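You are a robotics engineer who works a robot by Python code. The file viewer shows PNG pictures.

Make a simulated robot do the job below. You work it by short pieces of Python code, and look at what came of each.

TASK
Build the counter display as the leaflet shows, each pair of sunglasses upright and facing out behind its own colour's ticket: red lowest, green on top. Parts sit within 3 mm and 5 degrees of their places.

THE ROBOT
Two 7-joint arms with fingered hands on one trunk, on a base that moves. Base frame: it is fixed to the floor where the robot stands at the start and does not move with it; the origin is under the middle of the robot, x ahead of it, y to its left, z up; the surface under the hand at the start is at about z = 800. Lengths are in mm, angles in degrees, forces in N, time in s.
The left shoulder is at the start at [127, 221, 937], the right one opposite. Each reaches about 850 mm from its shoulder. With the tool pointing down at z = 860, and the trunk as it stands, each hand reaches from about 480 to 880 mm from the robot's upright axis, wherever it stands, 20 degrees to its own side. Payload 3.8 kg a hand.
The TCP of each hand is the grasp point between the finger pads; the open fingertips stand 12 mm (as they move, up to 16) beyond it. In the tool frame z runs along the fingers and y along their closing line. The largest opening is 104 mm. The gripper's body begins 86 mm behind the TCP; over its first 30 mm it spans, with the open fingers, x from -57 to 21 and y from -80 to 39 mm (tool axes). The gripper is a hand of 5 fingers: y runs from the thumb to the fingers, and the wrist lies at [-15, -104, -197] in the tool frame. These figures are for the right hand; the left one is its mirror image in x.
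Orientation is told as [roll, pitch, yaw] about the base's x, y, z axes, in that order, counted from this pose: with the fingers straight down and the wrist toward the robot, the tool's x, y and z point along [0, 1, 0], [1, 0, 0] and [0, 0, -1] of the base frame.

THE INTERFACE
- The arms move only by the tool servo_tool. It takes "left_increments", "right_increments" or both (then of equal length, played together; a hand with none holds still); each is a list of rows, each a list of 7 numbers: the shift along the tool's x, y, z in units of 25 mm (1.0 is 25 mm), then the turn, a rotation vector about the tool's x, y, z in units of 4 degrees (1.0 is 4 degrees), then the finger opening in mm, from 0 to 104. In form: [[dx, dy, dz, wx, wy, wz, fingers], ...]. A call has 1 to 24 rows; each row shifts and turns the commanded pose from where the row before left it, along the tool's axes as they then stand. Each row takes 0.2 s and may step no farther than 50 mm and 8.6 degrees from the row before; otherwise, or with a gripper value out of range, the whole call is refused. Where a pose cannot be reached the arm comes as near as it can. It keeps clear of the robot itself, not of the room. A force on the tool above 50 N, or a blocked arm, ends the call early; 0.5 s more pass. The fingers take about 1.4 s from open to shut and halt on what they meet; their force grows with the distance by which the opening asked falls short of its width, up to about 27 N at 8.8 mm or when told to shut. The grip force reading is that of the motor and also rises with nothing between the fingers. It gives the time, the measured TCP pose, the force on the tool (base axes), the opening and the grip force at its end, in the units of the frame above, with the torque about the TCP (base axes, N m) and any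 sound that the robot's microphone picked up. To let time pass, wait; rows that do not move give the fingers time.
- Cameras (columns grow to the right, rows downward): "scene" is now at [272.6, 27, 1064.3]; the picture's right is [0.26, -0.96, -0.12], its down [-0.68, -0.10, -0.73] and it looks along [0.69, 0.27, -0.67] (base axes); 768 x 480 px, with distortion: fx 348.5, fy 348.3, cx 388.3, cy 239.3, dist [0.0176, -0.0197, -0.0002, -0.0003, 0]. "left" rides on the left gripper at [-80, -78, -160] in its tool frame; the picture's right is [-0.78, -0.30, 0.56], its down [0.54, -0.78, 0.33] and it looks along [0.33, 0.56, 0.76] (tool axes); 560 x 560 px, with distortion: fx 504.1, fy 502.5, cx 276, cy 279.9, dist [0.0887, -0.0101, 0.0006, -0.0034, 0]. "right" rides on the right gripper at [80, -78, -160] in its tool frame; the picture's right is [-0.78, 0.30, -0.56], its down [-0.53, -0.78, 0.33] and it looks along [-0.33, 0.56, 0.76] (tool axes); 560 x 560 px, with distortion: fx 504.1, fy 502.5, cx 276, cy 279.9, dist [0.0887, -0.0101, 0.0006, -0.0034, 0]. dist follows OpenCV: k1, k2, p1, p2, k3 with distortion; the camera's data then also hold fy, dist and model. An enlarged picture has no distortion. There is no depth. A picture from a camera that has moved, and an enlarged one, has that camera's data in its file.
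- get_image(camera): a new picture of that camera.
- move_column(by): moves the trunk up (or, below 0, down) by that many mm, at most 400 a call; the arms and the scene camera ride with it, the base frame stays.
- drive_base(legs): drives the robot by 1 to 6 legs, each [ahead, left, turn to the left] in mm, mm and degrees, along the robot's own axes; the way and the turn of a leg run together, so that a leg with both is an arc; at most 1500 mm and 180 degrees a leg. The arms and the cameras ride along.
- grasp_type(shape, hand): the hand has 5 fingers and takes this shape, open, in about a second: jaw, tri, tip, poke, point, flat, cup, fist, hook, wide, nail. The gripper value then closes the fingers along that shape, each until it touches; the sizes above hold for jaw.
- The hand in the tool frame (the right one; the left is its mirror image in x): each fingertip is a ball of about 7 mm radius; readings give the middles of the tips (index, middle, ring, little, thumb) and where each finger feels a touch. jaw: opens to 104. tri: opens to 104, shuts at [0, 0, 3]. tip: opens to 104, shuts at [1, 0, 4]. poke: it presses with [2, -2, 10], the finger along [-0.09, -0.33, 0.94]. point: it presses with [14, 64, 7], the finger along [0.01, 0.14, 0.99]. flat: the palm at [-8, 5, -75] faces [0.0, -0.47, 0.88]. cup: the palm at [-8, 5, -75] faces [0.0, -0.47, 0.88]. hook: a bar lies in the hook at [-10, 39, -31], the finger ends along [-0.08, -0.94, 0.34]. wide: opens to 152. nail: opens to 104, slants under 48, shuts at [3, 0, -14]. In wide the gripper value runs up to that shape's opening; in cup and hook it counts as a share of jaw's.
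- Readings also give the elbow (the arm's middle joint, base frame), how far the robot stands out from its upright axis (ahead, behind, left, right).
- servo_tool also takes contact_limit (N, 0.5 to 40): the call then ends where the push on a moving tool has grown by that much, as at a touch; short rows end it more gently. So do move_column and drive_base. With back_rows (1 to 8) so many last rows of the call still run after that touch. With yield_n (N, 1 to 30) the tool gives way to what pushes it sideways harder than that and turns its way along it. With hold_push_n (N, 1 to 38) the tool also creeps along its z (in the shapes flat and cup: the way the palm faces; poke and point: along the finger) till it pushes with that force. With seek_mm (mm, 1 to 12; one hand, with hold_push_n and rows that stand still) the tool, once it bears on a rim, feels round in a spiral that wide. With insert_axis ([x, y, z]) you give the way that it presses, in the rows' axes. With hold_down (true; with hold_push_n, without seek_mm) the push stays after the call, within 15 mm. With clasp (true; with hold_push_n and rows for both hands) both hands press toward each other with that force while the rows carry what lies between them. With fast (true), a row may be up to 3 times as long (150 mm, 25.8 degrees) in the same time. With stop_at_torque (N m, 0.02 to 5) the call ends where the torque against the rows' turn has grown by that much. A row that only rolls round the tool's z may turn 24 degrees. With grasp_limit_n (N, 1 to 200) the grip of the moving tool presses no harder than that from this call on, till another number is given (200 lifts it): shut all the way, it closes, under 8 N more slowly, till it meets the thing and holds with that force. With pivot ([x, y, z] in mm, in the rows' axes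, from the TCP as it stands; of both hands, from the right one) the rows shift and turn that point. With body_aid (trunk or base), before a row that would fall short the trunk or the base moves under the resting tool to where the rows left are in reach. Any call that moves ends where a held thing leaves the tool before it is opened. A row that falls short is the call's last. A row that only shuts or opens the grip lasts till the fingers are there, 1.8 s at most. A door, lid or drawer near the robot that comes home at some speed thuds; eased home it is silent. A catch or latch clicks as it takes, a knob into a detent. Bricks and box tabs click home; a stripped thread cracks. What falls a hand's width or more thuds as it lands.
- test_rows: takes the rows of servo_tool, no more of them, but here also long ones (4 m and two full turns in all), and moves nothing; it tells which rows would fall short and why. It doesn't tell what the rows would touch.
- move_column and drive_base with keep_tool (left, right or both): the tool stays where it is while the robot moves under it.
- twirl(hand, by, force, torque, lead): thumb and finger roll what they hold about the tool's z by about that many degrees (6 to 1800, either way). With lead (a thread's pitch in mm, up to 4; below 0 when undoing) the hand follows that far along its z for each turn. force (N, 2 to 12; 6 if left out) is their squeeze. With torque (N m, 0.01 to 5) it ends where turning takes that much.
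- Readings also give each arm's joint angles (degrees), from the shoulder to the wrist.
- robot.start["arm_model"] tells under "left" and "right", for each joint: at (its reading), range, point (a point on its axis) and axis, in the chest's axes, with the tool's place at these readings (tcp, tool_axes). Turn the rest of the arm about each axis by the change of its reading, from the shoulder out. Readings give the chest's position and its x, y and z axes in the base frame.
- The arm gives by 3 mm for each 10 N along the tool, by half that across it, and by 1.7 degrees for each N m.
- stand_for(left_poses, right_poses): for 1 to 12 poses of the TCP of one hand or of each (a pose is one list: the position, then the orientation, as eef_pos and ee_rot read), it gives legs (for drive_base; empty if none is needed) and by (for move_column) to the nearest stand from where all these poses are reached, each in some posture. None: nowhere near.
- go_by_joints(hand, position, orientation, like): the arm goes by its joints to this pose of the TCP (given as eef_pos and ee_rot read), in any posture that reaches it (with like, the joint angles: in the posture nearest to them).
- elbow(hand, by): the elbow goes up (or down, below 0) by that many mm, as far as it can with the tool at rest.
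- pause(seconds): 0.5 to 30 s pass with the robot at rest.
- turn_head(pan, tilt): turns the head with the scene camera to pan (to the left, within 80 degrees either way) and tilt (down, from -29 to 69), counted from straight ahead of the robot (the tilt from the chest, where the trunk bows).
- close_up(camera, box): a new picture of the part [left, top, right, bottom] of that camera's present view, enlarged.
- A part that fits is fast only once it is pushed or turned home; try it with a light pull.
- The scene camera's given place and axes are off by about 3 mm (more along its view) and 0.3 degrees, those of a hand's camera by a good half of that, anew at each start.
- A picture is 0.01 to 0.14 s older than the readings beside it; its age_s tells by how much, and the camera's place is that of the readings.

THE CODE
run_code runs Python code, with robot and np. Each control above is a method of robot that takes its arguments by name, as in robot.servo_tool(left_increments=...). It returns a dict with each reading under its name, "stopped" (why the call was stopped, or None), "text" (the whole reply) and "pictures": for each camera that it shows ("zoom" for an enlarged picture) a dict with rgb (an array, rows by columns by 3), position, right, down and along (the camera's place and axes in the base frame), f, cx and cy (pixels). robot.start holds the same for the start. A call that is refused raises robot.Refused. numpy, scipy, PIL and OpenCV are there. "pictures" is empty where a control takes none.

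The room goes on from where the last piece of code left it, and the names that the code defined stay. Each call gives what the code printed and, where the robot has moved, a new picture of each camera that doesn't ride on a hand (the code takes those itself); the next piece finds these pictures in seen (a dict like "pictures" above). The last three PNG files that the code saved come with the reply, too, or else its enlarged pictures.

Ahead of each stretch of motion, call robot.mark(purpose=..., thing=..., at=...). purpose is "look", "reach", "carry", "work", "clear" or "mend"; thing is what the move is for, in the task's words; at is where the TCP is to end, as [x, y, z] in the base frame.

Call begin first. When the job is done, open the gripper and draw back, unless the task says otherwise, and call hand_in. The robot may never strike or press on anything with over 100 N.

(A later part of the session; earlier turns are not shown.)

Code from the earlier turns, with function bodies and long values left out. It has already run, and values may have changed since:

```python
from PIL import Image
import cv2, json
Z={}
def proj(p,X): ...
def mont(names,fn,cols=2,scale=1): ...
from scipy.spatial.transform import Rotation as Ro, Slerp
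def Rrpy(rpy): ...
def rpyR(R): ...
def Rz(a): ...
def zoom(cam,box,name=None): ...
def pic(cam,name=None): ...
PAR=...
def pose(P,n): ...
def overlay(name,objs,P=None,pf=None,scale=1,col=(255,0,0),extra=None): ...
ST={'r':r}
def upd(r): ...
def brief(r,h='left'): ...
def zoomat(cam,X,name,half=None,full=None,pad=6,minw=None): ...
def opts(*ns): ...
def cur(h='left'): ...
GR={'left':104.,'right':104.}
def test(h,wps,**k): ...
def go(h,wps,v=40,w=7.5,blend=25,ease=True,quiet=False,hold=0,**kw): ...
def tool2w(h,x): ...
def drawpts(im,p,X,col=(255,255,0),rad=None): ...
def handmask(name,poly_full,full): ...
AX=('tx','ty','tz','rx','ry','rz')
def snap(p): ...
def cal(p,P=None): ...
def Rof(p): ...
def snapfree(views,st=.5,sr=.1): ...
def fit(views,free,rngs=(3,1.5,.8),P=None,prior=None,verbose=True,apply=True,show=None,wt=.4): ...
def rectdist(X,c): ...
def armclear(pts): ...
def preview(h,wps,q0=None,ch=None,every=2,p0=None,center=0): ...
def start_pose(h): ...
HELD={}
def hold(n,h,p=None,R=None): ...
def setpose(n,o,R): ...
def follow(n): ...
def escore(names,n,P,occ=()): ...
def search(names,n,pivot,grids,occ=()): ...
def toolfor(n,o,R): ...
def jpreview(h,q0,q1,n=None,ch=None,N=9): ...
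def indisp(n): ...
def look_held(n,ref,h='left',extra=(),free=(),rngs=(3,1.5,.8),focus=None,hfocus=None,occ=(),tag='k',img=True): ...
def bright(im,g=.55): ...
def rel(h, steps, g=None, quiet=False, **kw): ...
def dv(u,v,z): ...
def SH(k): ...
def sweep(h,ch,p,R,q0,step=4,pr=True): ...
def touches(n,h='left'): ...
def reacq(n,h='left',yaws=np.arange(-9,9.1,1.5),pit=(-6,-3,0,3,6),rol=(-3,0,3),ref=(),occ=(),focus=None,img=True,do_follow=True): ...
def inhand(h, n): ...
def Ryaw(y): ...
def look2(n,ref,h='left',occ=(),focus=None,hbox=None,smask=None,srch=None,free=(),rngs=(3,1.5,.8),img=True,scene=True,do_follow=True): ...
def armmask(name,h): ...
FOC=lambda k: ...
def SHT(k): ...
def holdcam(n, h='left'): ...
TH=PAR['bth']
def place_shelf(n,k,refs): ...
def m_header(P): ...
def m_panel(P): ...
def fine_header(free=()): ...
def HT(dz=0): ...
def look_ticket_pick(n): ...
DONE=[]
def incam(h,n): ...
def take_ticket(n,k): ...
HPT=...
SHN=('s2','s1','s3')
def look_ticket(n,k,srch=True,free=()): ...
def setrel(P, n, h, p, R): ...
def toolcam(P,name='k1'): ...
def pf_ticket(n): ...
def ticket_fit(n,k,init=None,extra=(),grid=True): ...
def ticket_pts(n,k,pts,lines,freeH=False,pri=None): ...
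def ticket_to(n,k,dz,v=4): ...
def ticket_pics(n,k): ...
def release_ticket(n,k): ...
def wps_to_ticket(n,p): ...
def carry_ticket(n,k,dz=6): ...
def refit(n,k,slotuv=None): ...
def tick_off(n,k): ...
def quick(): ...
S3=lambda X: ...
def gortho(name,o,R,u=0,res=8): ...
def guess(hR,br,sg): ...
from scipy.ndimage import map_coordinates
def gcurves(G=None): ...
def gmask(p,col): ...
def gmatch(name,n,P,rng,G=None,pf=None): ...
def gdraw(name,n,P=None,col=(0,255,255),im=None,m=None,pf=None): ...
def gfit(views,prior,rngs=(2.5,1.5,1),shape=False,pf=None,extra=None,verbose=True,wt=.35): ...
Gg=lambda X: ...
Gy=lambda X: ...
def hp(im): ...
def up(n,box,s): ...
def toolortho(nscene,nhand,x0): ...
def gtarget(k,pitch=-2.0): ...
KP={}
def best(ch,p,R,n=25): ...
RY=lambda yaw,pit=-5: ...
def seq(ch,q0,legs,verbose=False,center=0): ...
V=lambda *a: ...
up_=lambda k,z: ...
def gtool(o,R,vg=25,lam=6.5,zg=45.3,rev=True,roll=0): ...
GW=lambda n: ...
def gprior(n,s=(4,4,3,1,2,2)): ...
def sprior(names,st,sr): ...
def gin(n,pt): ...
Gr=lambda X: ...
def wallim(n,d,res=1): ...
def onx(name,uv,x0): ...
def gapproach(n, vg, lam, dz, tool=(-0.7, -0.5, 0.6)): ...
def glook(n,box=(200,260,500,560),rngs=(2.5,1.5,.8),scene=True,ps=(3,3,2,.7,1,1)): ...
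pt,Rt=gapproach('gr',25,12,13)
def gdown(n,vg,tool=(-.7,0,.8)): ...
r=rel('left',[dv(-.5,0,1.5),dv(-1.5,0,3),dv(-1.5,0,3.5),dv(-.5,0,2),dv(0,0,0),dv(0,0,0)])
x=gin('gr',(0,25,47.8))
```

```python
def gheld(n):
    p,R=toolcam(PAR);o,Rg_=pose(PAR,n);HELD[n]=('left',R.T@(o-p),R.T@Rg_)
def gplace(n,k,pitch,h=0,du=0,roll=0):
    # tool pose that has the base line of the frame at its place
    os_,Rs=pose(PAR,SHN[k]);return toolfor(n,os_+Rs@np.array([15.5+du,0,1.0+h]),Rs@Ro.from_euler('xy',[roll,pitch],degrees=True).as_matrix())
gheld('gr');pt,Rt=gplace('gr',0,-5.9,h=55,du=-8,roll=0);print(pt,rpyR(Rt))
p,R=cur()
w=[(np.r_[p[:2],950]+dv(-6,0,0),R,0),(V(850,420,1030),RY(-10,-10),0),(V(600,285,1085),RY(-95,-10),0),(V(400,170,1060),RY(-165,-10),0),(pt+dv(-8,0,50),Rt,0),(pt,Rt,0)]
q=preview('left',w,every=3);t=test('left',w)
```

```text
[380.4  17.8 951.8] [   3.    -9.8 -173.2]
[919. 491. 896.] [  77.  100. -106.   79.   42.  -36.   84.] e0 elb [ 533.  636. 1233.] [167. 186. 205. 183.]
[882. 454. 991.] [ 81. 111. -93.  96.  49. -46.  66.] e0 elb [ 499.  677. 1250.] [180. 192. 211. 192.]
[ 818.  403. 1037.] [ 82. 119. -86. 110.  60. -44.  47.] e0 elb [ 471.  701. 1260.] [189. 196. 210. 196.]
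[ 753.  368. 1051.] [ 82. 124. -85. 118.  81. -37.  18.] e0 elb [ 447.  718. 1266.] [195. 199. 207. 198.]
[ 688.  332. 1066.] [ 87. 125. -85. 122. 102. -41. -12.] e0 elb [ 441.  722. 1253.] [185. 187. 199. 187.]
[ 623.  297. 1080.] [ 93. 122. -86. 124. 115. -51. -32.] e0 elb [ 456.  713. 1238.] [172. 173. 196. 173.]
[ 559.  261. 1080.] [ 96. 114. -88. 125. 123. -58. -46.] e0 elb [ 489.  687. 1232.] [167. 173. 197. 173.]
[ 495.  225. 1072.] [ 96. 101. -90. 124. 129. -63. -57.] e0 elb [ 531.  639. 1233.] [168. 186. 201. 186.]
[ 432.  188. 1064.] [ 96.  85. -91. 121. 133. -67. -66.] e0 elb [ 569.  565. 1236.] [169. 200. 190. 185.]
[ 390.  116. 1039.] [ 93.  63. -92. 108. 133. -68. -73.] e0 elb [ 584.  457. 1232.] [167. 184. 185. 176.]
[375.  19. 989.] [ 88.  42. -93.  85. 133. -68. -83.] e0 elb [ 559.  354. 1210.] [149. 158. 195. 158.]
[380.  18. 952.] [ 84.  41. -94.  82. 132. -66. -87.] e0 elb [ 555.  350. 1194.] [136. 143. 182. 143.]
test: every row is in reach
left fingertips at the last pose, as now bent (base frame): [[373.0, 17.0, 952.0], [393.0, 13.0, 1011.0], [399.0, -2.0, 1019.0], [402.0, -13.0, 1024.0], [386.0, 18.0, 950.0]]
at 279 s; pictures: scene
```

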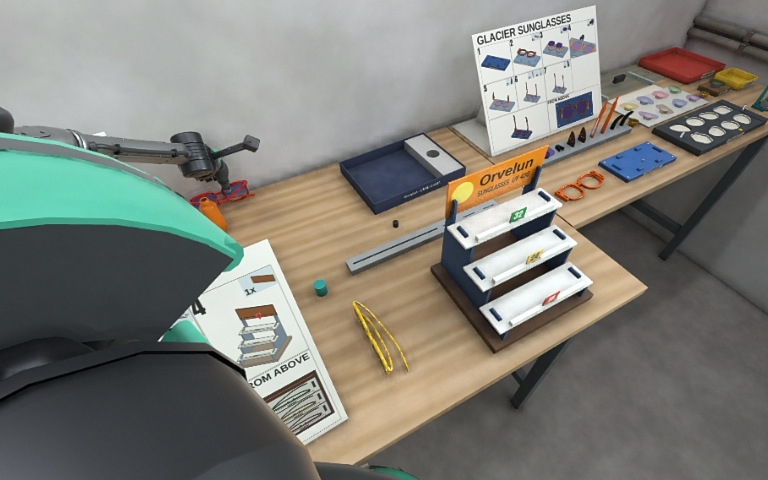

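```python
w=w[:4]+[(pt+dv(-8,0,55),Rt,0),(pt+dv(-4,0,20),Rt,0)]
r=go('left',w,v=34,w=6,blend=30,hold=2);print(r['left_fingertips'])
def gfollow(n):
    p,R=toolcam(PAR);h,t,Q=HELD[n];setpose(n,p+R@t,R@Q)
def plook(n,k,rngs=(4,2.5,1.5,.8),ps=(3,3,3,4,4,3),held=True):
    sh=SHN[k];F=pic('left','k1');handmask('k1',HPT,F);zoom('left',[200,260,500,560],'k3');handmask('k3',HPT,F)
    S=pic('scene');zoomat('scene',np.vstack([opts(sh),GW(n) if not held else cur()[0]]),'k4',full=S);zoomat('scene',opts('s1','s2','s3','b'),'k2',full=S)
    for v in('k4','k2'): armmask(v,'left')
    if held: gfollow(n)
    gs=[g for g in('gr','gy','gg') if g==n or g in DONE]
    for v in('k1','k3','k4','k2'):
        m=Z[v]['mask'].astype(np.uint8);q=cal(Z[v])
        for g in gs:
            W=GW(g);W=W[(W-q['position'])@np.array(q['along'])>40];uv=proj(q,W);ppm=q['f']/np.linalg.norm(W.mean(0)-q['position'])
            for a in uv[np.abs(uv).max(1)<3000]: cv2.circle(m,(int(a[0]),int(a[1])),int(5*ppm),1,-1)
        Z[v]['mask']=m>0
    occ=['tr','ty','tg','H'];vs=[('k1',list(SHN)+['A','B'],occ+['b']),('k3',list(SHN)+['A','B'],occ),('k4',list(SHN),occ+['A','B']),('k2',list(SHN)+['A','B','b'],occ)];SP=snapfree(vs,1.5,.15)
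    s=snap(Z['k4'])
    if 'SC' in ST: PAR.update({s+a:x for a,x in zip(AX,ST['SC'])})
    fit(vs,list(SP),prior=SP,rngs=(3,2,1,.6));ST['SC']=[PAR[s+a] for a in AX];print('hand snap',[round(PAR[snap(Z['k1'])+a],2) for a in AX])
    if held: gfollow(n)
    gfit([(v,n) for v in('k1','k3','k4')],gprior(n,ps),rngs=rngs)
    if held: gin(n,(0,25,47.8));gheld(n)
    goff(n,k)
    mont([gdraw(v,n,im=overlay(v,list(SHN)+['A','B']+occ,col=(255,0,255)),m=gmatch(v,n,PAR,1)) for v in('k3','k4')],'m1.png')
def goff(n,k):
    o,Rg_=pose(PAR,n);os_,Rs=pose(PAR,SHN[k]);L=lambda x:np.round(Rs.T@(o+Rg_@np.array(x,float)-os_),1).tolist()
    print(n,'base',L((0,0,-1)),'mid',L((0,0,24)),'lens feet',L((0,36,-1)),L((0,-36,-1)),'tips',L((32.6,-69,0)),L((5,72,0)),'ang',np.round(Ro.from_matrix(Rs.T@Rg_).as_euler('xyz',degrees=True),1).tolist())
plook('gr',0);Image.fromarray(Z['k1']['rgb']).save('m2.png')
```

```text
stop: None | pos [375.2, 16.7, 974.5] [3.3, -10.0, -173.4] F [0.5, -0.1, -0.4] T [0.03, 0.04, 0.02] gap 0.2 grip 7.3 
   q [87.7, 41.7, -96.0, 84.2, 134.0, -65.9, -85.7] elbow [556.5, 353.5, 1210.5] base [87.1, 384.4, -60.4] chest [79.2, 394.6, 1238.0]
   >> left_touch: [[-2.1, 3.4, 2.9], -, -, -, [-0.7, -1.5, 1.9]]
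   >> left joints allow a turn about the tool's z of: [110.0, -50.0]
   >> stops so far: 2
   off [-1.2 -0.6  2.7]
[[-1.3, 7.3, 3.9], [9.2, -2.0, -57.8], [25.7, -3.7, -66.0], [37.0, -6.8, -70.9], [-0.9, -6.3, 3.2]]

k1/s2:86,0.08 k1/s1:2,0.80 k1/B:1,0.04 k3/s2:67,0.16 k4/s2:196,0.13 k4/s1:119,0.11 k2/s2:195,0.19 k2/s1:153,0.22 k2/s3:156,0.07 k2/A:58,0.09 k2/B:167,0.35 k2/b:123,0.35
hand snap [np.float64(0.57), np.float64(-0.84), np.float64(0.69), np.float64(0.04), np.float64(0.03), np.float64(-0.03)]
grx=381.25(0.17) gry=-4.12(0.20) grz=927.81(0.29) grro=2.42(0.33) grpi=-6.15(0.23) grth=9.33(0.17)
k1/gr:82,0.15 k3/gr:88,0.13 k4/gr:34,0.18
point in tool [-0.67, 1.35, -2.34] angles vs hand [5.4, -16.0, 1.7]
gr base [2.0, 2.8, 77.2] mid [-0.6, 1.6, 102.0] lens feet [0.6, 38.7, 78.7] [3.4, -33.2, 75.7] tips [37.0, -65.1, 78.7] [4.1, 74.8, 81.7] ang [2.4, -6.1, 2.0]
at 288 s; pictures: scene, m1.png, m2.png
```

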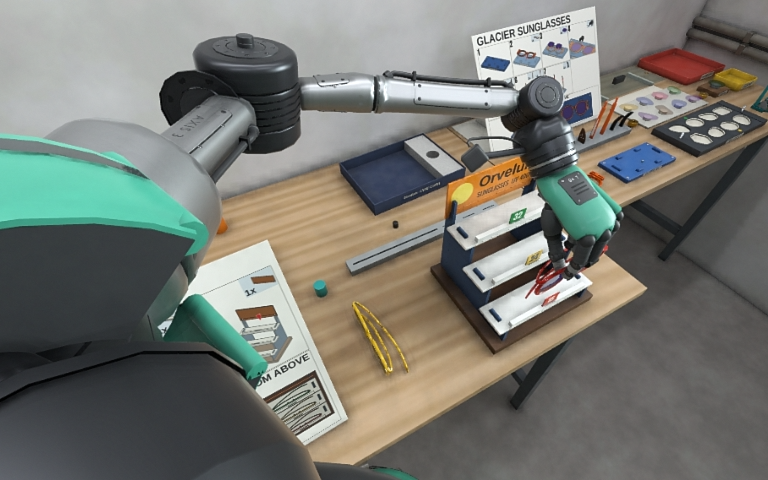

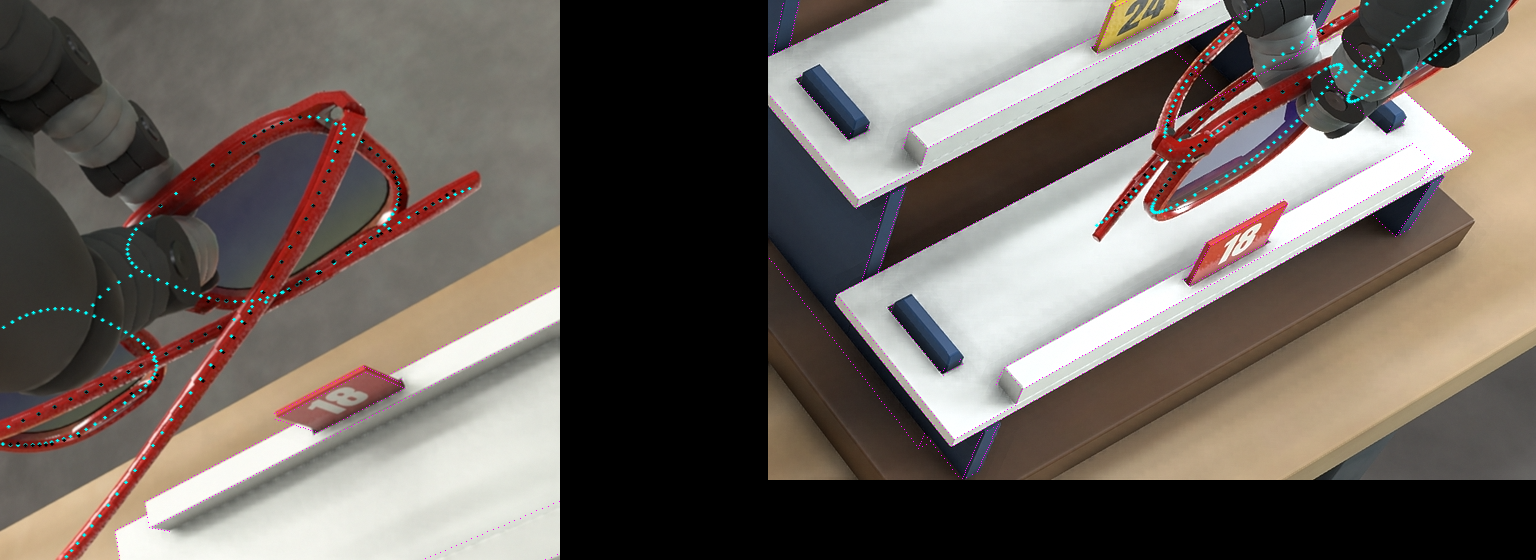

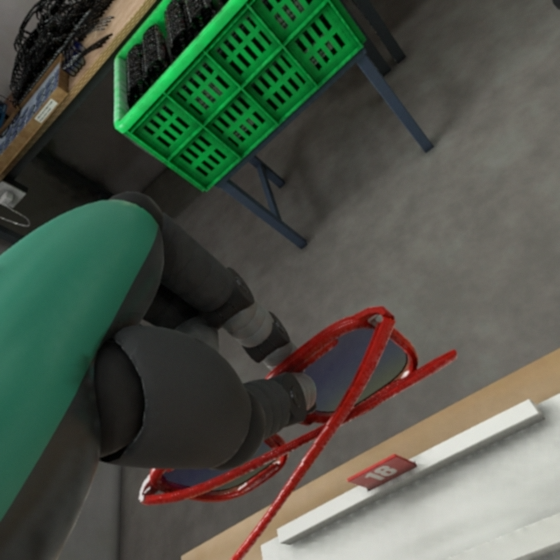

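```python
zoomat('scene',GW('gr'),'k6',minw=100);zoom('left',[120,260,480,560],'k7')
for it in range(2): M=gfit([(v,'gr') for v in('k1','k3','k4','k6')],{**gprior('gr',(5,5,5,5,5,5)),**sprior(['k1'],1,.1)},rngs=(4,3,2,1,.8))
gin('gr',(0,25,47.8));goff('gr',0);print([round(PAR[snap(Z['k1'])+a],2) for a in AX])
mont([gdraw(v,'gr',m=gmatch(v,'gr',PAR,1)) for v in('k3','k6')],'m1.png');mont([(gmask(Z[v],'r')*255).astype(np.uint8)[...,None].repeat(3,2) for v in('k3','k6')],'m2.png')
```

```text
grx=381.42(0.55) gry=-4.33(0.67) grz=927.64(0.93) grro=2.66(0.31) grpi=-6.32(0.24) grth=9.24(0.20)
k1/gr:79,0.15 k3/gr:87,0.14 k4/gr:37,0.15 k6/gr:34,0.16
grx=381.66(0.56) gry=-4.54(0.67) grz=927.54(0.92) grro=2.59(0.31) grpi=-6.41(0.24) grth=9.31(0.20)
k1/gr:79,0.13 k3/gr:86,0.14 k4/gr:35,0.15 k6/gr:33,0.14
point in tool [-0.48, 1.68, -1.57] angles vs hand [5.6, -16.2, 1.7]
gr base [2.4, 2.3, 76.9] mid [-0.4, 1.1, 101.7] lens feet [1.0, 38.2, 78.5] [3.8, -33.6, 75.3] tips [37.3, -65.5, 78.4] [4.4, 74.3, 81.7] ang [2.6, -6.4, 2.0]
[np.float64(0.08), np.float64(-0.45), np.float64(0.15), np.float64(0.03), np.float64(0.04), np.float64(-0.02)]
at 288 s; pictures: m1.png, m2.png
```

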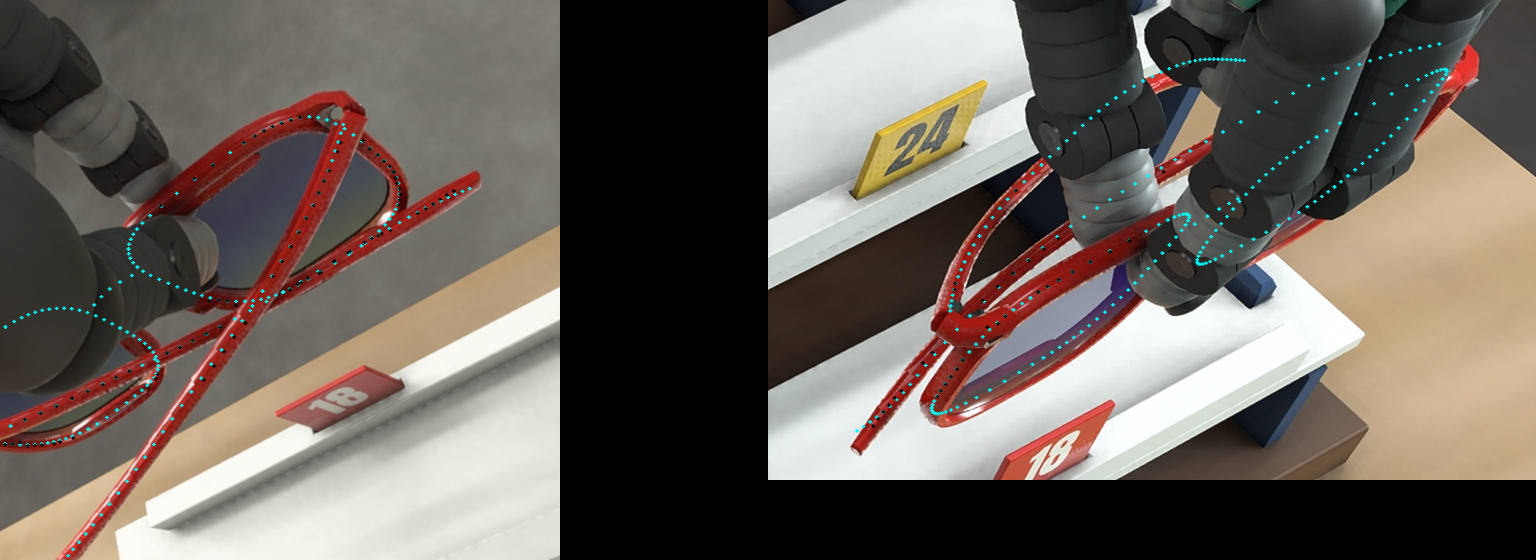

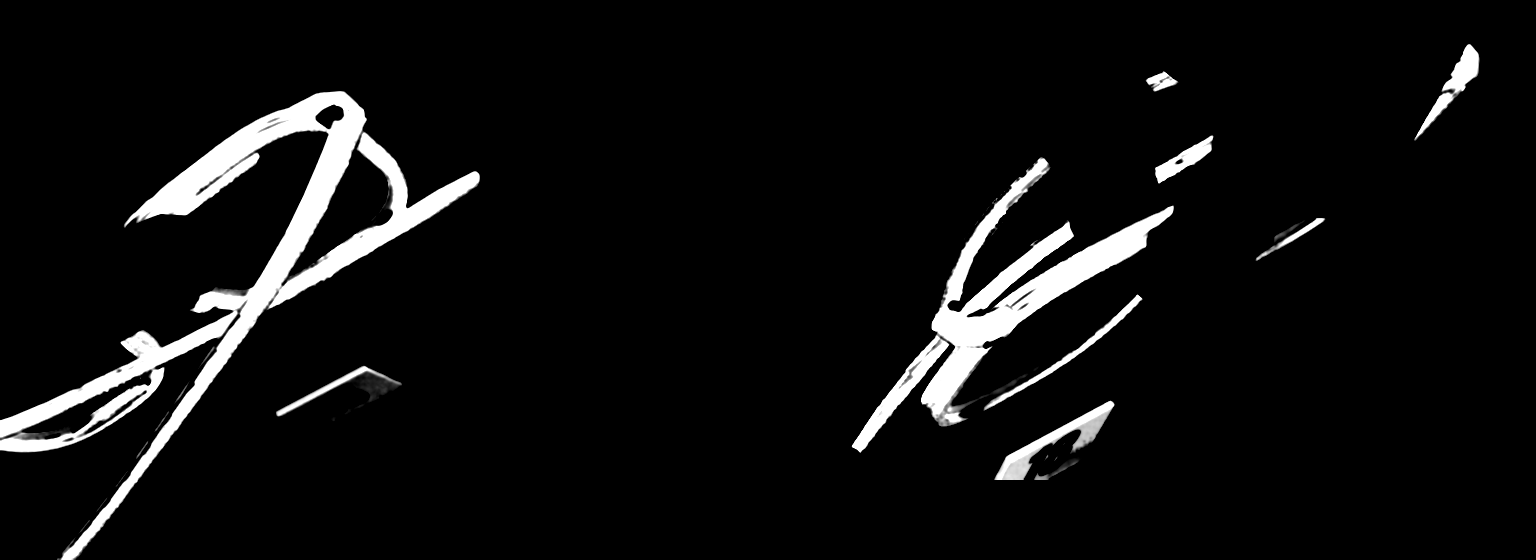

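```python
UB=15.8
def gplace(n,k,pitch,h=0,du=0,roll=0):
    os_,Rs=pose(PAR,SHN[k]);pt,Rt=toolfor(n,os_+Rs@np.array([UB+du,0,1.0+h]),Rs@Ro.from_euler('xy',[roll,pitch],degrees=True).as_matrix())
    pc,Rc=toolcam(PAR);p,R=cur();return pt-pc+p,Rt@Rc.T@R
gheld('gr');a=gplace('gr',0,-6,h=40,du=-4,roll=.5);b=gplace('gr',0,-6,h=7,du=0,roll=.5);print(a[0],b[0],rpyR(b[1]))
r=go('left',[(*a,0),(*b,0)],v=8,w=1.5,blend=10,hold=2,contact_limit=3)
plook('gr',0,rngs=(2.5,1.5,.8));Image.fromarray(Z['k2']['rgb']).save('m2.png')
zoomat('scene',[cur()[0]+cur()[1]@[0,-104,-190]],'k7',minw=160);Image.fromarray(Z['k7']['rgb']).save('m3.png')
```

```text
[385.9  17.7 936.8] [389.9  18.2 903.8] [   5.4  -10.3 -176. ]
stop: None | pos [389.8, 18.3, 904.0] [5.0, -10.2, -176.0] F [-0.2, 0.6, 0.1] T [-0.01, 0.0, 0.02] gap 0.2 grip 6.9 
   q [81.1, 39.4, -97.8, 77.0, 134.4, -64.7, -97.2] elbow [549.2, 343.5, 1179.1] base [87.1, 384.4, -60.4] chest [79.2, 394.8, 1237.7]
   >> left_touch: [[-1.6, 3.5, 2.5], -, -, -, [-2.8, -1.3, 2.4]]
   >> left joints allow a turn about the tool's z of: [100.0, -50.0]
   >> stops so far: 2
   off [-0.1  0.1  0.2]

k1/s2:62,0.16 k1/s1:42,0.40 k1/B:1,0.35 k3/s2:29,0.13 k3/s1:28,0.08 k4/s2:185,0.11 k4/s1:91,0.15 k2/s2:188,0.14 k2/s1:109,0.16 k2/s3:105,0.09 k2/A:38,0.06 k2/B:124,0.41 k2/b:121,0.34
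hand snap [np.float64(1.38), np.float64(-1.73), np.float64(0.68), np.float64(-0.09), np.float64(0.02), np.float64(0.01)]
grx=393.16(0.32) gry=-5.31(0.37) grz=857.49(0.53) grro=1.13(0.43) grpi=-3.35(0.53) grth=8.75(0.33)
k1/gr:32,0.19 k3/gr:37,0.20 k4/gr:14,0.30
point in tool [1.33, 1.68, -2.53] angles vs hand [5.5, -13.5, 3.5]
gr base [13.6, 0.0, 6.9] mid [12.1, -0.5, 31.8] lens feet [12.6, 36.0, 7.6] [14.5, -36.0, 6.1] tips [47.8, -68.2, 8.4] [16.7, 72.1, 9.6] ang [1.1, -3.3, 1.4]
at 292 s; pictures: scene, m1.png, m2.png, m3.png
```

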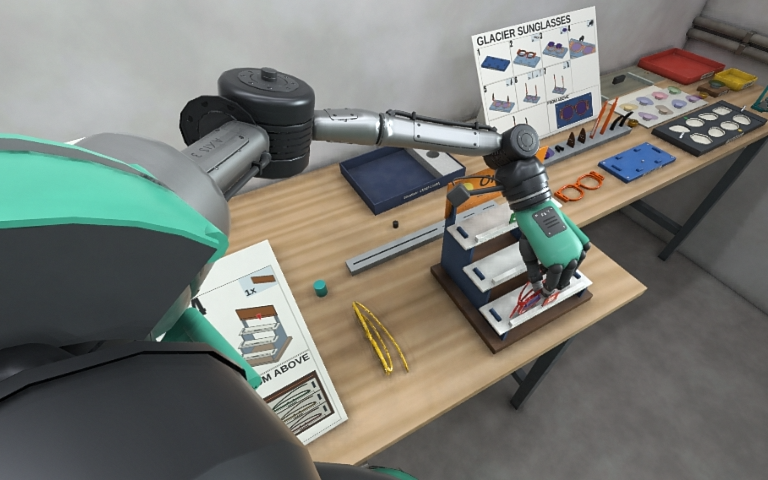

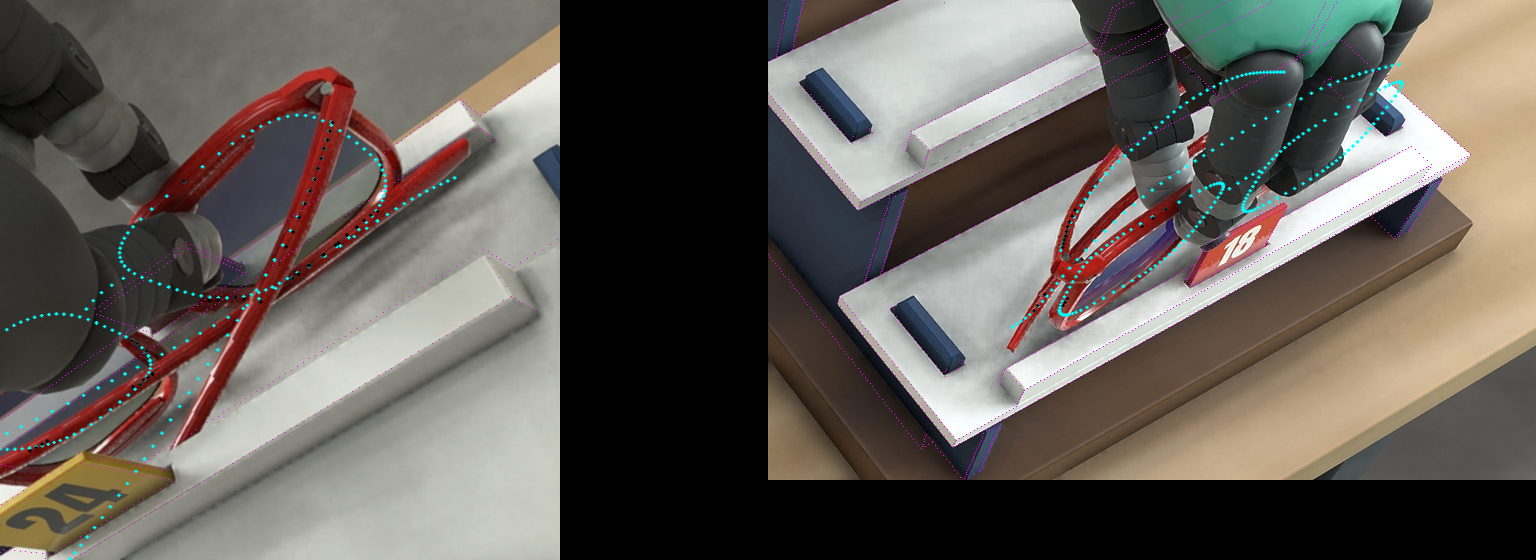

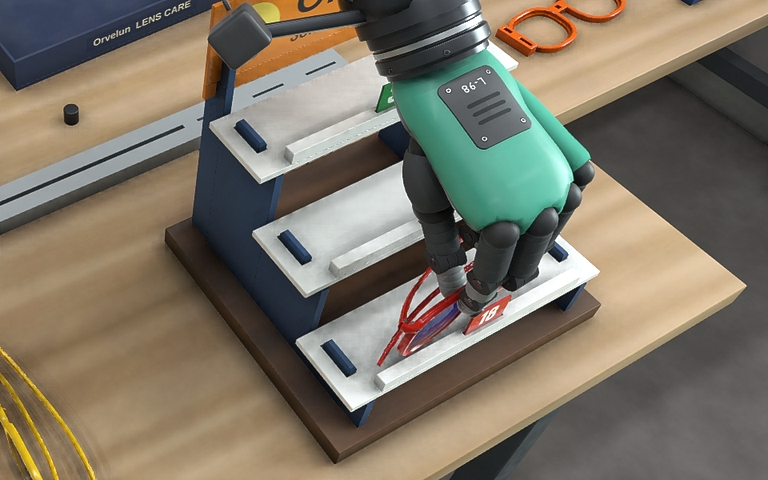

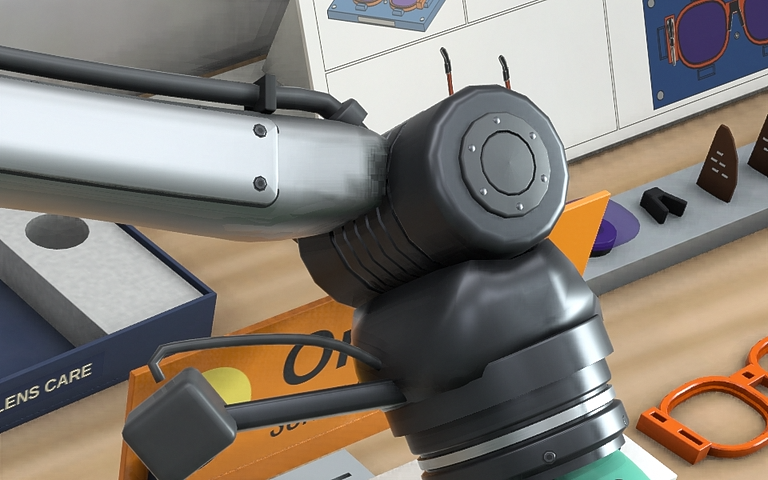

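```python
import itertools
def gsearch(n,views,pivot,grid,shifts=((0,0,0),)):
    o,Rg_=pose(PAR,n);X=gcurves()[0];c=o+Rg_@np.array(pivot,float);W0=(X-pivot)@Rg_.T;dts={};best=[]
    for v in views:
        q=cal(Z[v]);m=(gmask(Z[v],n[1])>.5).astype(np.uint8);ppm=q['f']/np.linalg.norm(c-q['position'])
        dts[v]=(q,np.minimum((cv2.distanceTransform(1-m,cv2.DIST_L2,3)-np.minimum(cv2.distanceTransform(m,cv2.DIST_L2,3),1.5*ppm))/ppm,1.5))
    for a in itertools.product(*grid):
        dR=Rg_@Ro.from_euler('xyz',a,degrees=True).as_matrix()@Rg_.T
        for sft in shifts:
            W=W0@dR.T+c+Rg_@np.array(sft,float);sc=0
            for v in views:
                q,dt=dts[v];uv=proj(q,W);sc+=map_coordinates(dt,uv[:,::-1].T,order=1,cval=1.).mean()
            best.append((sc,a,sft))
    best.sort(key=lambda x:x[0]);print(best[:3]);_,a,sft=best[0];dR=Rg_@Ro.from_euler('xyz',a,degrees=True).as_matrix()@Rg_.T
    setpose(n,c+Rg_@np.array(sft,float)+dR@(o-c),dR@Rg_)
zoomat('scene',GW('gr'),'k6',minw=100)
gsearch('gr',['k1','k3','k6'],(0,25,46),[range(-6,7,2),range(-8,9,2),range(-12,13,2)],list(itertools.product((-1.5,0,1.5),(-2,0,2),(0,))))
M=gfit([(v,'gr') for v in('k1','k3','k4','k6')],gprior('gr',(3,3,3,3,3,3)),rngs=(2,1.5,1,.8))
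gin('gr',(0,25,47.8));goff('gr',0)
mont([gdraw(v,'gr',m=gmatch(v,'gr',PAR,1)) for v in('k3','k6')],'m1.png');print(ST['r']['left_fingertips'])
```

```text
[(np.float64(0.3638635522775996), (2, 0, 4), (1.5, 2, 0)), (np.float64(0.41775378792927703), (2, 2, 4), (1.5, 2, 0)), (np.float64(0.5101814320066957), (4, 0, 4), (1.5, 2, 0))]
grx=395.56(0.19) gry=-0.80(0.25) grz=856.92(0.21) grro=2.67(0.25) grpi=-3.92(0.25) grth=13.51(0.15)
k1/gr:74,0.17 k3/gr:66,0.12 k4/gr:33,0.09 k6/gr:34,0.09
point in tool [-1.12, 1.23, -2.84] angles vs hand [6.1, -14.4, 8.4]
gr base [16.5, 4.2, 6.3] mid [15.0, 2.9, 31.2] lens feet [12.6, 40.0, 8.0] [20.5, -31.5, 4.6] tips [56.4, -60.9, 6.3] [13.5, 76.2, 11.0] ang [2.7, -3.9, 6.2]
[[-1.6, 6.8, 4.5], [9.3, -2.3, -58.6], [25.7, -3.7, -66.0], [37.0, -6.8, -70.9], [-2.3, -5.4, 2.4]]
at 292 s; pictures: m1.png
```

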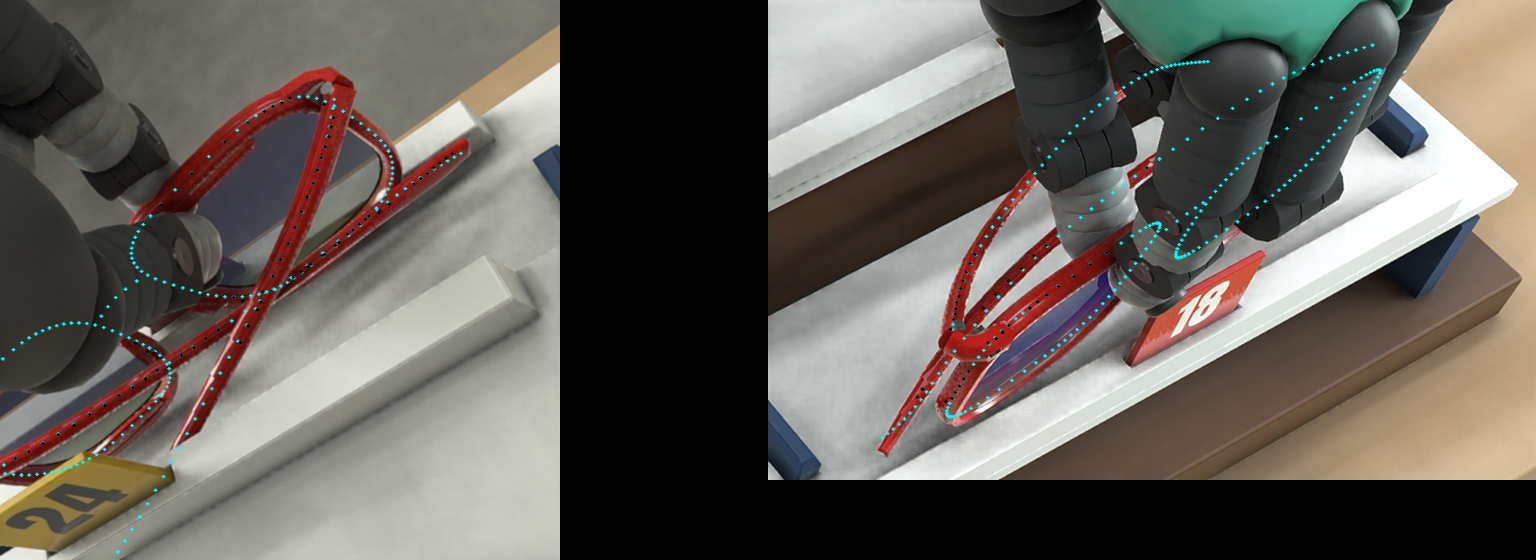

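```python
def plook2(n,k,search=True,held=True):
    sh=SHN[k];F=pic('left','k1');handmask('k1',HPT,F);zoom('left',[200,260,500,560],'k3');handmask('k3',HPT,F)
    S=pic('scene');zoomat('scene',np.vstack([opts(sh),cur()[0] if held else opts(sh)]),'k4',full=S);zoomat('scene',opts('s1','s2','s3','b'),'k2',full=S)
    if held: gfollow(n)
    zoomat('scene',GW(n),'k6',full=S,minw=100)
    for v in('k4','k2'): armmask(v,'left')
    gs=[g for g in('gr','gy','gg') if g==n or g in DONE]
    for v in('k1','k3','k4','k2'):
        m=Z[v]['mask'].astype(np.uint8);q=cal(Z[v])
        for g in gs:
            W=GW(g);W=W[(W-q['position'])@np.array(q['along'])>40]
            if len(W)==0: continue
            uv=proj(q,W);ppm=q['f']/np.linalg.norm(W.mean(0)-q['position'])
            for a in uv[np.abs(uv).max(1)<3000]: cv2.circle(m,(int(a[0]),int(a[1])),int(5*ppm),1,-1)
        Z[v]['mask']=m>0
    occ=['tr','ty','tg','H'];vs=[('k1',list(SHN)+['A','B'],occ+['b']),('k3',list(SHN)+['A','B'],occ),('k4',list(SHN),occ+['A','B']),('k2',list(SHN)+['A','B','b'],occ)];SP=snapfree(vs,1.5,.15)
    s=snap(Z['k4']);PAR.update({s+a:x for a,x in zip(AX,ST['SC'])})
    fit(vs,list(SP),prior=SP,rngs=(3,2,1,.6));ST['SC']=[PAR[s+a] for a in AX];print('hand snap',[float(round(PAR[snap(Z['k1'])+a],2)) for a in AX])
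    if held: gfollow(n)
    if search: gsearch(n,['k1','k3','k6'],(0,25,46),[(-3,-1.5,0,1.5,3),(-4,-2,0,2,4),range(-8,9,2)],list(itertools.product((-1.5,0,1.5),(-2,0,2),(0,))))
    gfit([(v,n) for v in('k1','k3','k4','k6')],gprior(n,(3,3,3,3,3,3)),rngs=(2,1.5,1,.8))
    if held: gin(n,(0,25,47.8));gheld(n)
    goff(n,k);print(ST['r']['left_fingertips'])
    mont([gdraw(v,n,im=overlay(v,list(SHN)+['A','B']+occ,col=(255,0,255)),m=gmatch(v,n,PAR,1)) for v in('k3','k6')],'m1.png')
gheld('gr');b=gplace('gr',0,-3.9,h=2.5,du=0,roll=.7);print(Rz(-TH)@(b[0]-cur()[0]),rpyR(b[1]))
r=go('left',[(*b,0)],v=3,w=2,hold=2,contact_limit=3)
plook2('gr',0)
```

```text
[ 1.6 -2.2 -4.5] [  7.   -9.8 177.4]
stop: None | pos [392.7, 16.8, 897.3] [7.2, -9.7, 177.4] F [0.2, -0.6, -0.3] T [0.0, 0.0, -0.02] gap 0.2 grip 6.7 
   q [80.1, 36.9, -96.7, 73.0, 133.8, -68.9, -103.8] elbow [542.9, 335.6, 1172.7] base [87.1, 384.4, -60.4] chest [79.2, 394.7, 1237.7]
   >> left_touch: [[-1.9, 3.8, 3.3], -, -, -, [-2.5, -0.9, 2.7]]
   >> left joints allow a turn about the tool's z of: [90.0, -60.0]
   >> stops so far: 2
   off [ 1.   0.4 -2.2]

k1/s2:59,0.17 k1/s1:44,0.26 k1/s3:4,0.27 k1/B:1,0.39 k3/s2:37,0.11 k3/s1:32,0.16 k3/s3:1,0.58 k3/B:1,0.54 k4/s2:186,0.13 k4/s1:87,0.16 k2/s2:187,0.17 k2/s1:109,0.22 k2/s3:104,0.08 k2/A:38,0.07 k2/B:126,0.43 k2/b:120,0.40
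hand snap [0.62, -0.36, 2.45, -0.21, 0.08, 0.07]
[(np.float64(0.49317259031353344), (0, 0, -2), (0, 0, 0)), (np.float64(0.5339381676201198), (0, 0, -2), (0, -2, 0)), (np.float64(0.5496628591679005), (1.5, 0, -2), (0, -2, 0))]
grx=395.83(0.17) gry=-6.28(0.25) grz=852.08(0.17) grro=0.75(0.19) grpi=-4.44(0.24) grth=5.56(0.13)
k1/gr:70,0.14 k3/gr:63,0.09 k4/gr:22,0.12 k6/gr:26,0.15
point in tool [-0.99, 1.11, -2.62] angles vs hand [6.7, -14.5, 6.5]
gr base [16.1, -1.3, 1.4] mid [14.2, -1.6, 26.4] lens feet [17.2, 34.7, 1.9] [15.0, -37.3, 1.0] tips [46.4, -71.3, 4.0] [23.2, 70.5, 3.8] ang [0.7, -4.4, -1.8]
[[-1.6, 6.8, 4.5], [9.3, -2.3, -58.6], [25.7, -3.7, -66.0], [37.0, -6.8, -70.9], [-1.3, -6.7, 2.7]]
at 293 s; pictures: scene, m1.png
```

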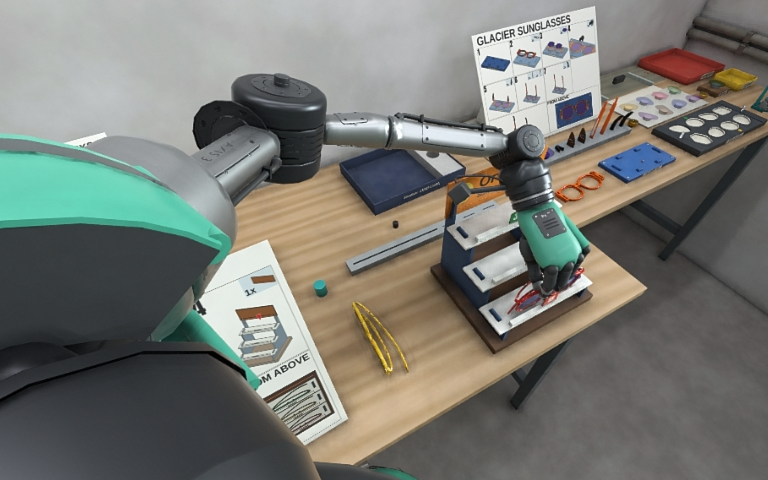

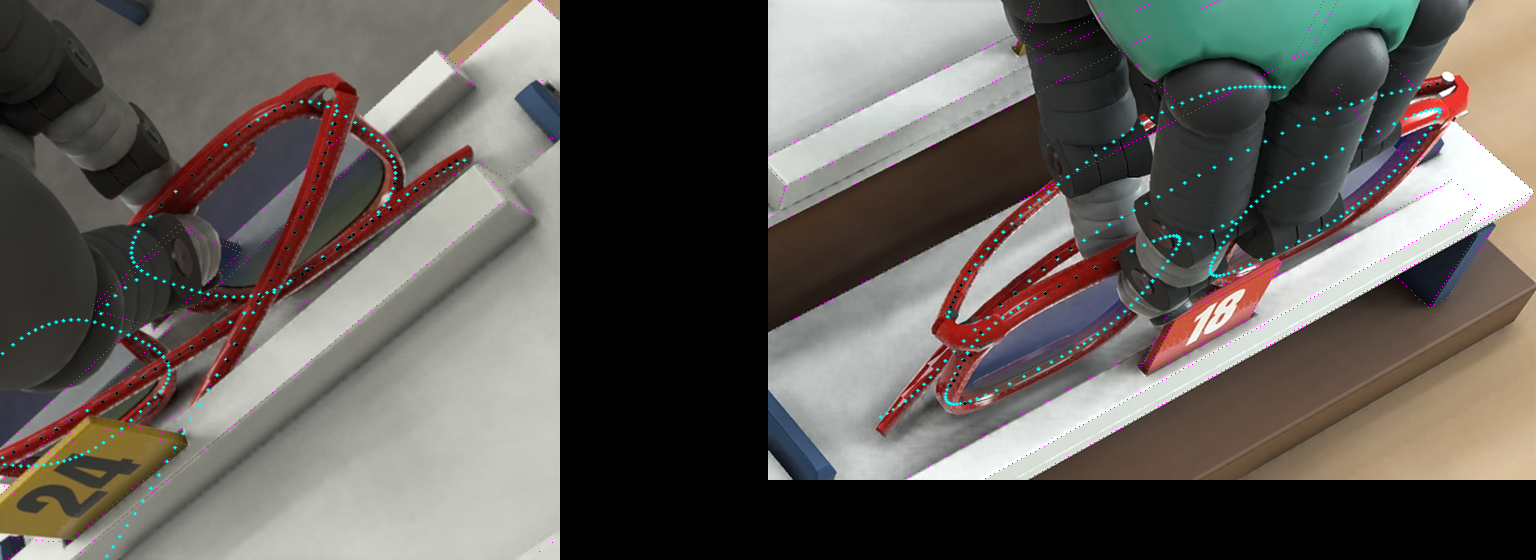

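```python
b=gplace('gr',0,-4.2,h=-.3,du=0.2,roll=.5);print(Rz(-TH)@(b[0]-cur()[0]),rpyR(b[1]))
r=go('left',[(*b,0)],v=1.2,w=1,hold=2,contact_limit=2.5)
plook2('gr',0)
```

```text
[-0.6  1.4 -1.8] [  7.5  -9.9 179.1]
stop: None | pos [390.5, 18.2, 896.9] [7.6, -9.8, 179.0] F [0.4, 0.3, -0.5] T [0.01, 0.01, -0.01] gap 0.2 grip 7.2 
   q [79.7, 38.3, -96.6, 75.2, 133.5, -66.7, -102.6] elbow [548.2, 341.0, 1175.4] base [87.1, 384.4, -60.4] chest [79.1, 394.6, 1237.7]
   >> left_touch: [[-2.1, 2.8, 3.6], -, -, -, [-2.3, -0.7, 2.8]]
   >> left joints allow a turn about the tool's z of: [100.0, -60.0]
   >> stops so far: 2
   off [-1.4  0.1  1.4]

k1/s2:59,0.16 k1/s1:46,0.18 k1/A:1,0.00 k1/B:1,0.35 k3/s2:34,0.11 k3/s1:28,0.14 k3/B:1,0.48 k4/s2:185,0.10 k4/s1:89,0.16 k2/s2:185,0.16 k2/s1:108,0.15 k2/s3:99,0.10 k2/A:37,0.06 k2/B:120,0.44 k2/b:120,0.38
hand snap [0.05, -0.9, 2.19, -0.17, 0.04, 0.16]
[(np.float64(0.4238180274476195), (0, 0, 0), (0, 0, 0)), (np.float64(0.5150772855859636), (-1.5, 0, 0), (0, 0, 0)), (np.float64(0.5552223648027396), (3, 0, -2), (0, -2, 0))]
grx=395.04(0.18) gry=-4.87(0.24) grz=851.16(0.19) grro=0.01(0.22) grpi=-4.00(0.24) grth=7.33(0.15)
k1/gr:72,0.15 k3/gr:66,0.10 k4/gr:26,0.07 k6/gr:28,0.13
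point in tool [-1.05, 0.81, -3.28] angles vs hand [6.5, -14.3, 6.5]
gr base [15.5, 0.2, 0.5] mid [13.8, 0.2, 25.5] lens feet [15.5, 36.2, 0.5] [15.5, -35.8, 0.5] tips [47.9, -68.8, 3.8] [20.4, 72.2, 1.9] ang [0.0, -4.0, -0.0]
[[-1.6, 6.8, 4.5], [9.3, -2.3, -58.6], [25.7, -3.7, -66.0], [37.0, -6.8, -70.9], [-1.3, -6.7, 2.7]]
at 294 s; pictures: scene, m1.png
```

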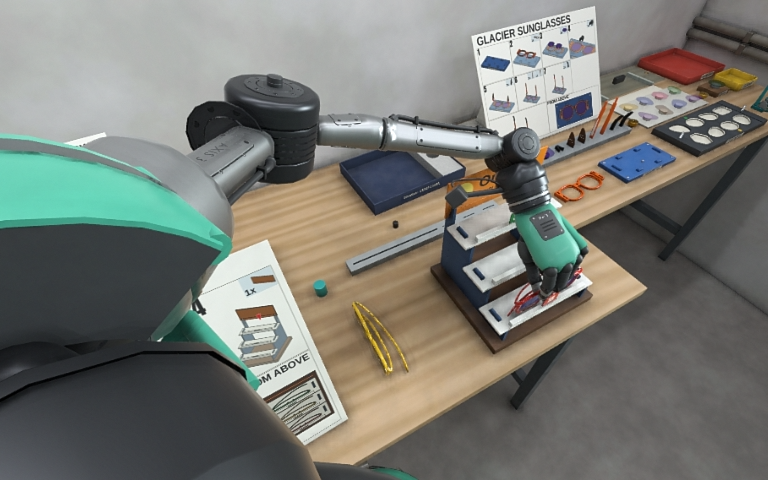

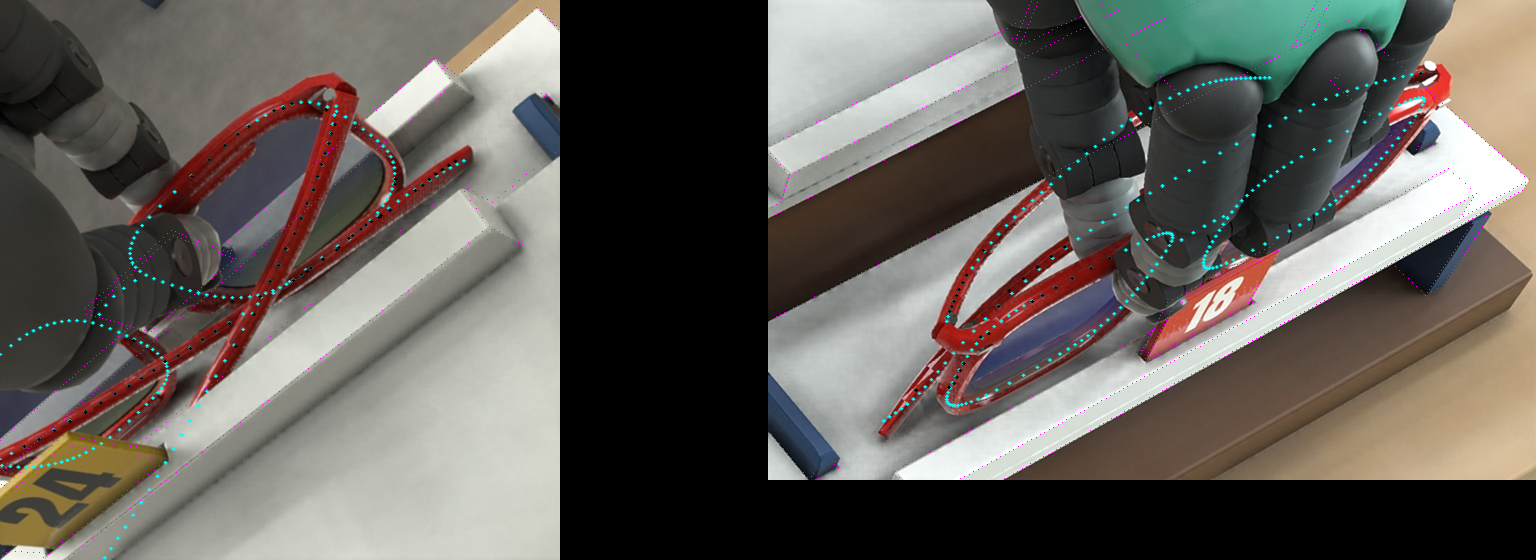

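```python
robot.mark(purpose='clear',thing='red sunglasses',at=[float(x) for x in cur()[0]+[0,0,28]])
r=rel('left',[dv(0,0,0)]*5,g=[3,7,11,15,15]);HELD.pop('gr',None)
plook2('gr',0,held=False);gin('gr',(0,25,47.8))
```

```text
stop: None | pos [390.5, 18.3, 897.0] [7.6, -9.8, 179.0] F [-0.8, -0.1, 0.1] T [-0.01, 0.01, 0.0] gap 14.7 grip 0.1 
   q [79.7, 38.3, -96.6, 75.1, 133.5, -66.7, -102.6] elbow [548.2, 341.0, 1175.4] base [87.1, 384.4, -60.4] chest [79.2, 394.8, 1237.7]
   >> left joints allow a turn about the tool's z of: [100.0, -60.0]
   >> stops so far: 2
   moved [0.  0.1 0.1]

k1/s2:61,0.17 k1/s1:44,0.24 k1/B:1,0.36 k3/s2:35,0.11 k3/s1:31,0.08 k3/B:1,0.48 k4/s2:181,0.11 k4/s1:86,0.15 k2/s2:185,0.14 k2/s1:108,0.21 k2/s3:99,0.09 k2/A:36,0.07 k2/B:119,0.43 k2/b:120,0.40
hand snap [0.2, -0.87, 2.34, -0.18, 0.03, 0.09]
[(np.float64(0.8848277509498031), (0, 2, 0), (1.5, 0, 0)), (np.float64(0.9410623514347477), (-1.5, 2, 0), (1.5, 0, 0)), (np.float64(1.0112832254409239), (1.5, 2, 0), (1.5, 0, 0))]
grx=394.76(0.18) gry=-5.10(0.28) grz=850.94(0.27) grro=-0.09(0.34) grpi=-2.06(0.24) grth=7.30(0.16)
k1/gr:60,0.16 k3/gr:51,0.14 k4/gr:26,0.16 k6/gr:33,0.25
gr base [15.2, 0.0, 0.3] mid [14.3, 0.0, 25.3] lens feet [15.2, 36.0, 0.2] [15.1, -36.0, 0.4] tips [47.6, -69.0, 2.6] [20.2, 72.0, 1.4] ang [-0.1, -2.0, -0.0]
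[[-0.4, 14.7, 4.7], [8.1, -4.4, -48.5], [25.9, -7.9, -56.1], [35.8, -7.5, -62.4], [-0.3, -16.6, 3.5]]
point in tool [-1.13, -0.49, -3.4] angles vs hand [6.3, -12.4, 6.7]
at 296 s; pictures: scene, m1.png
```

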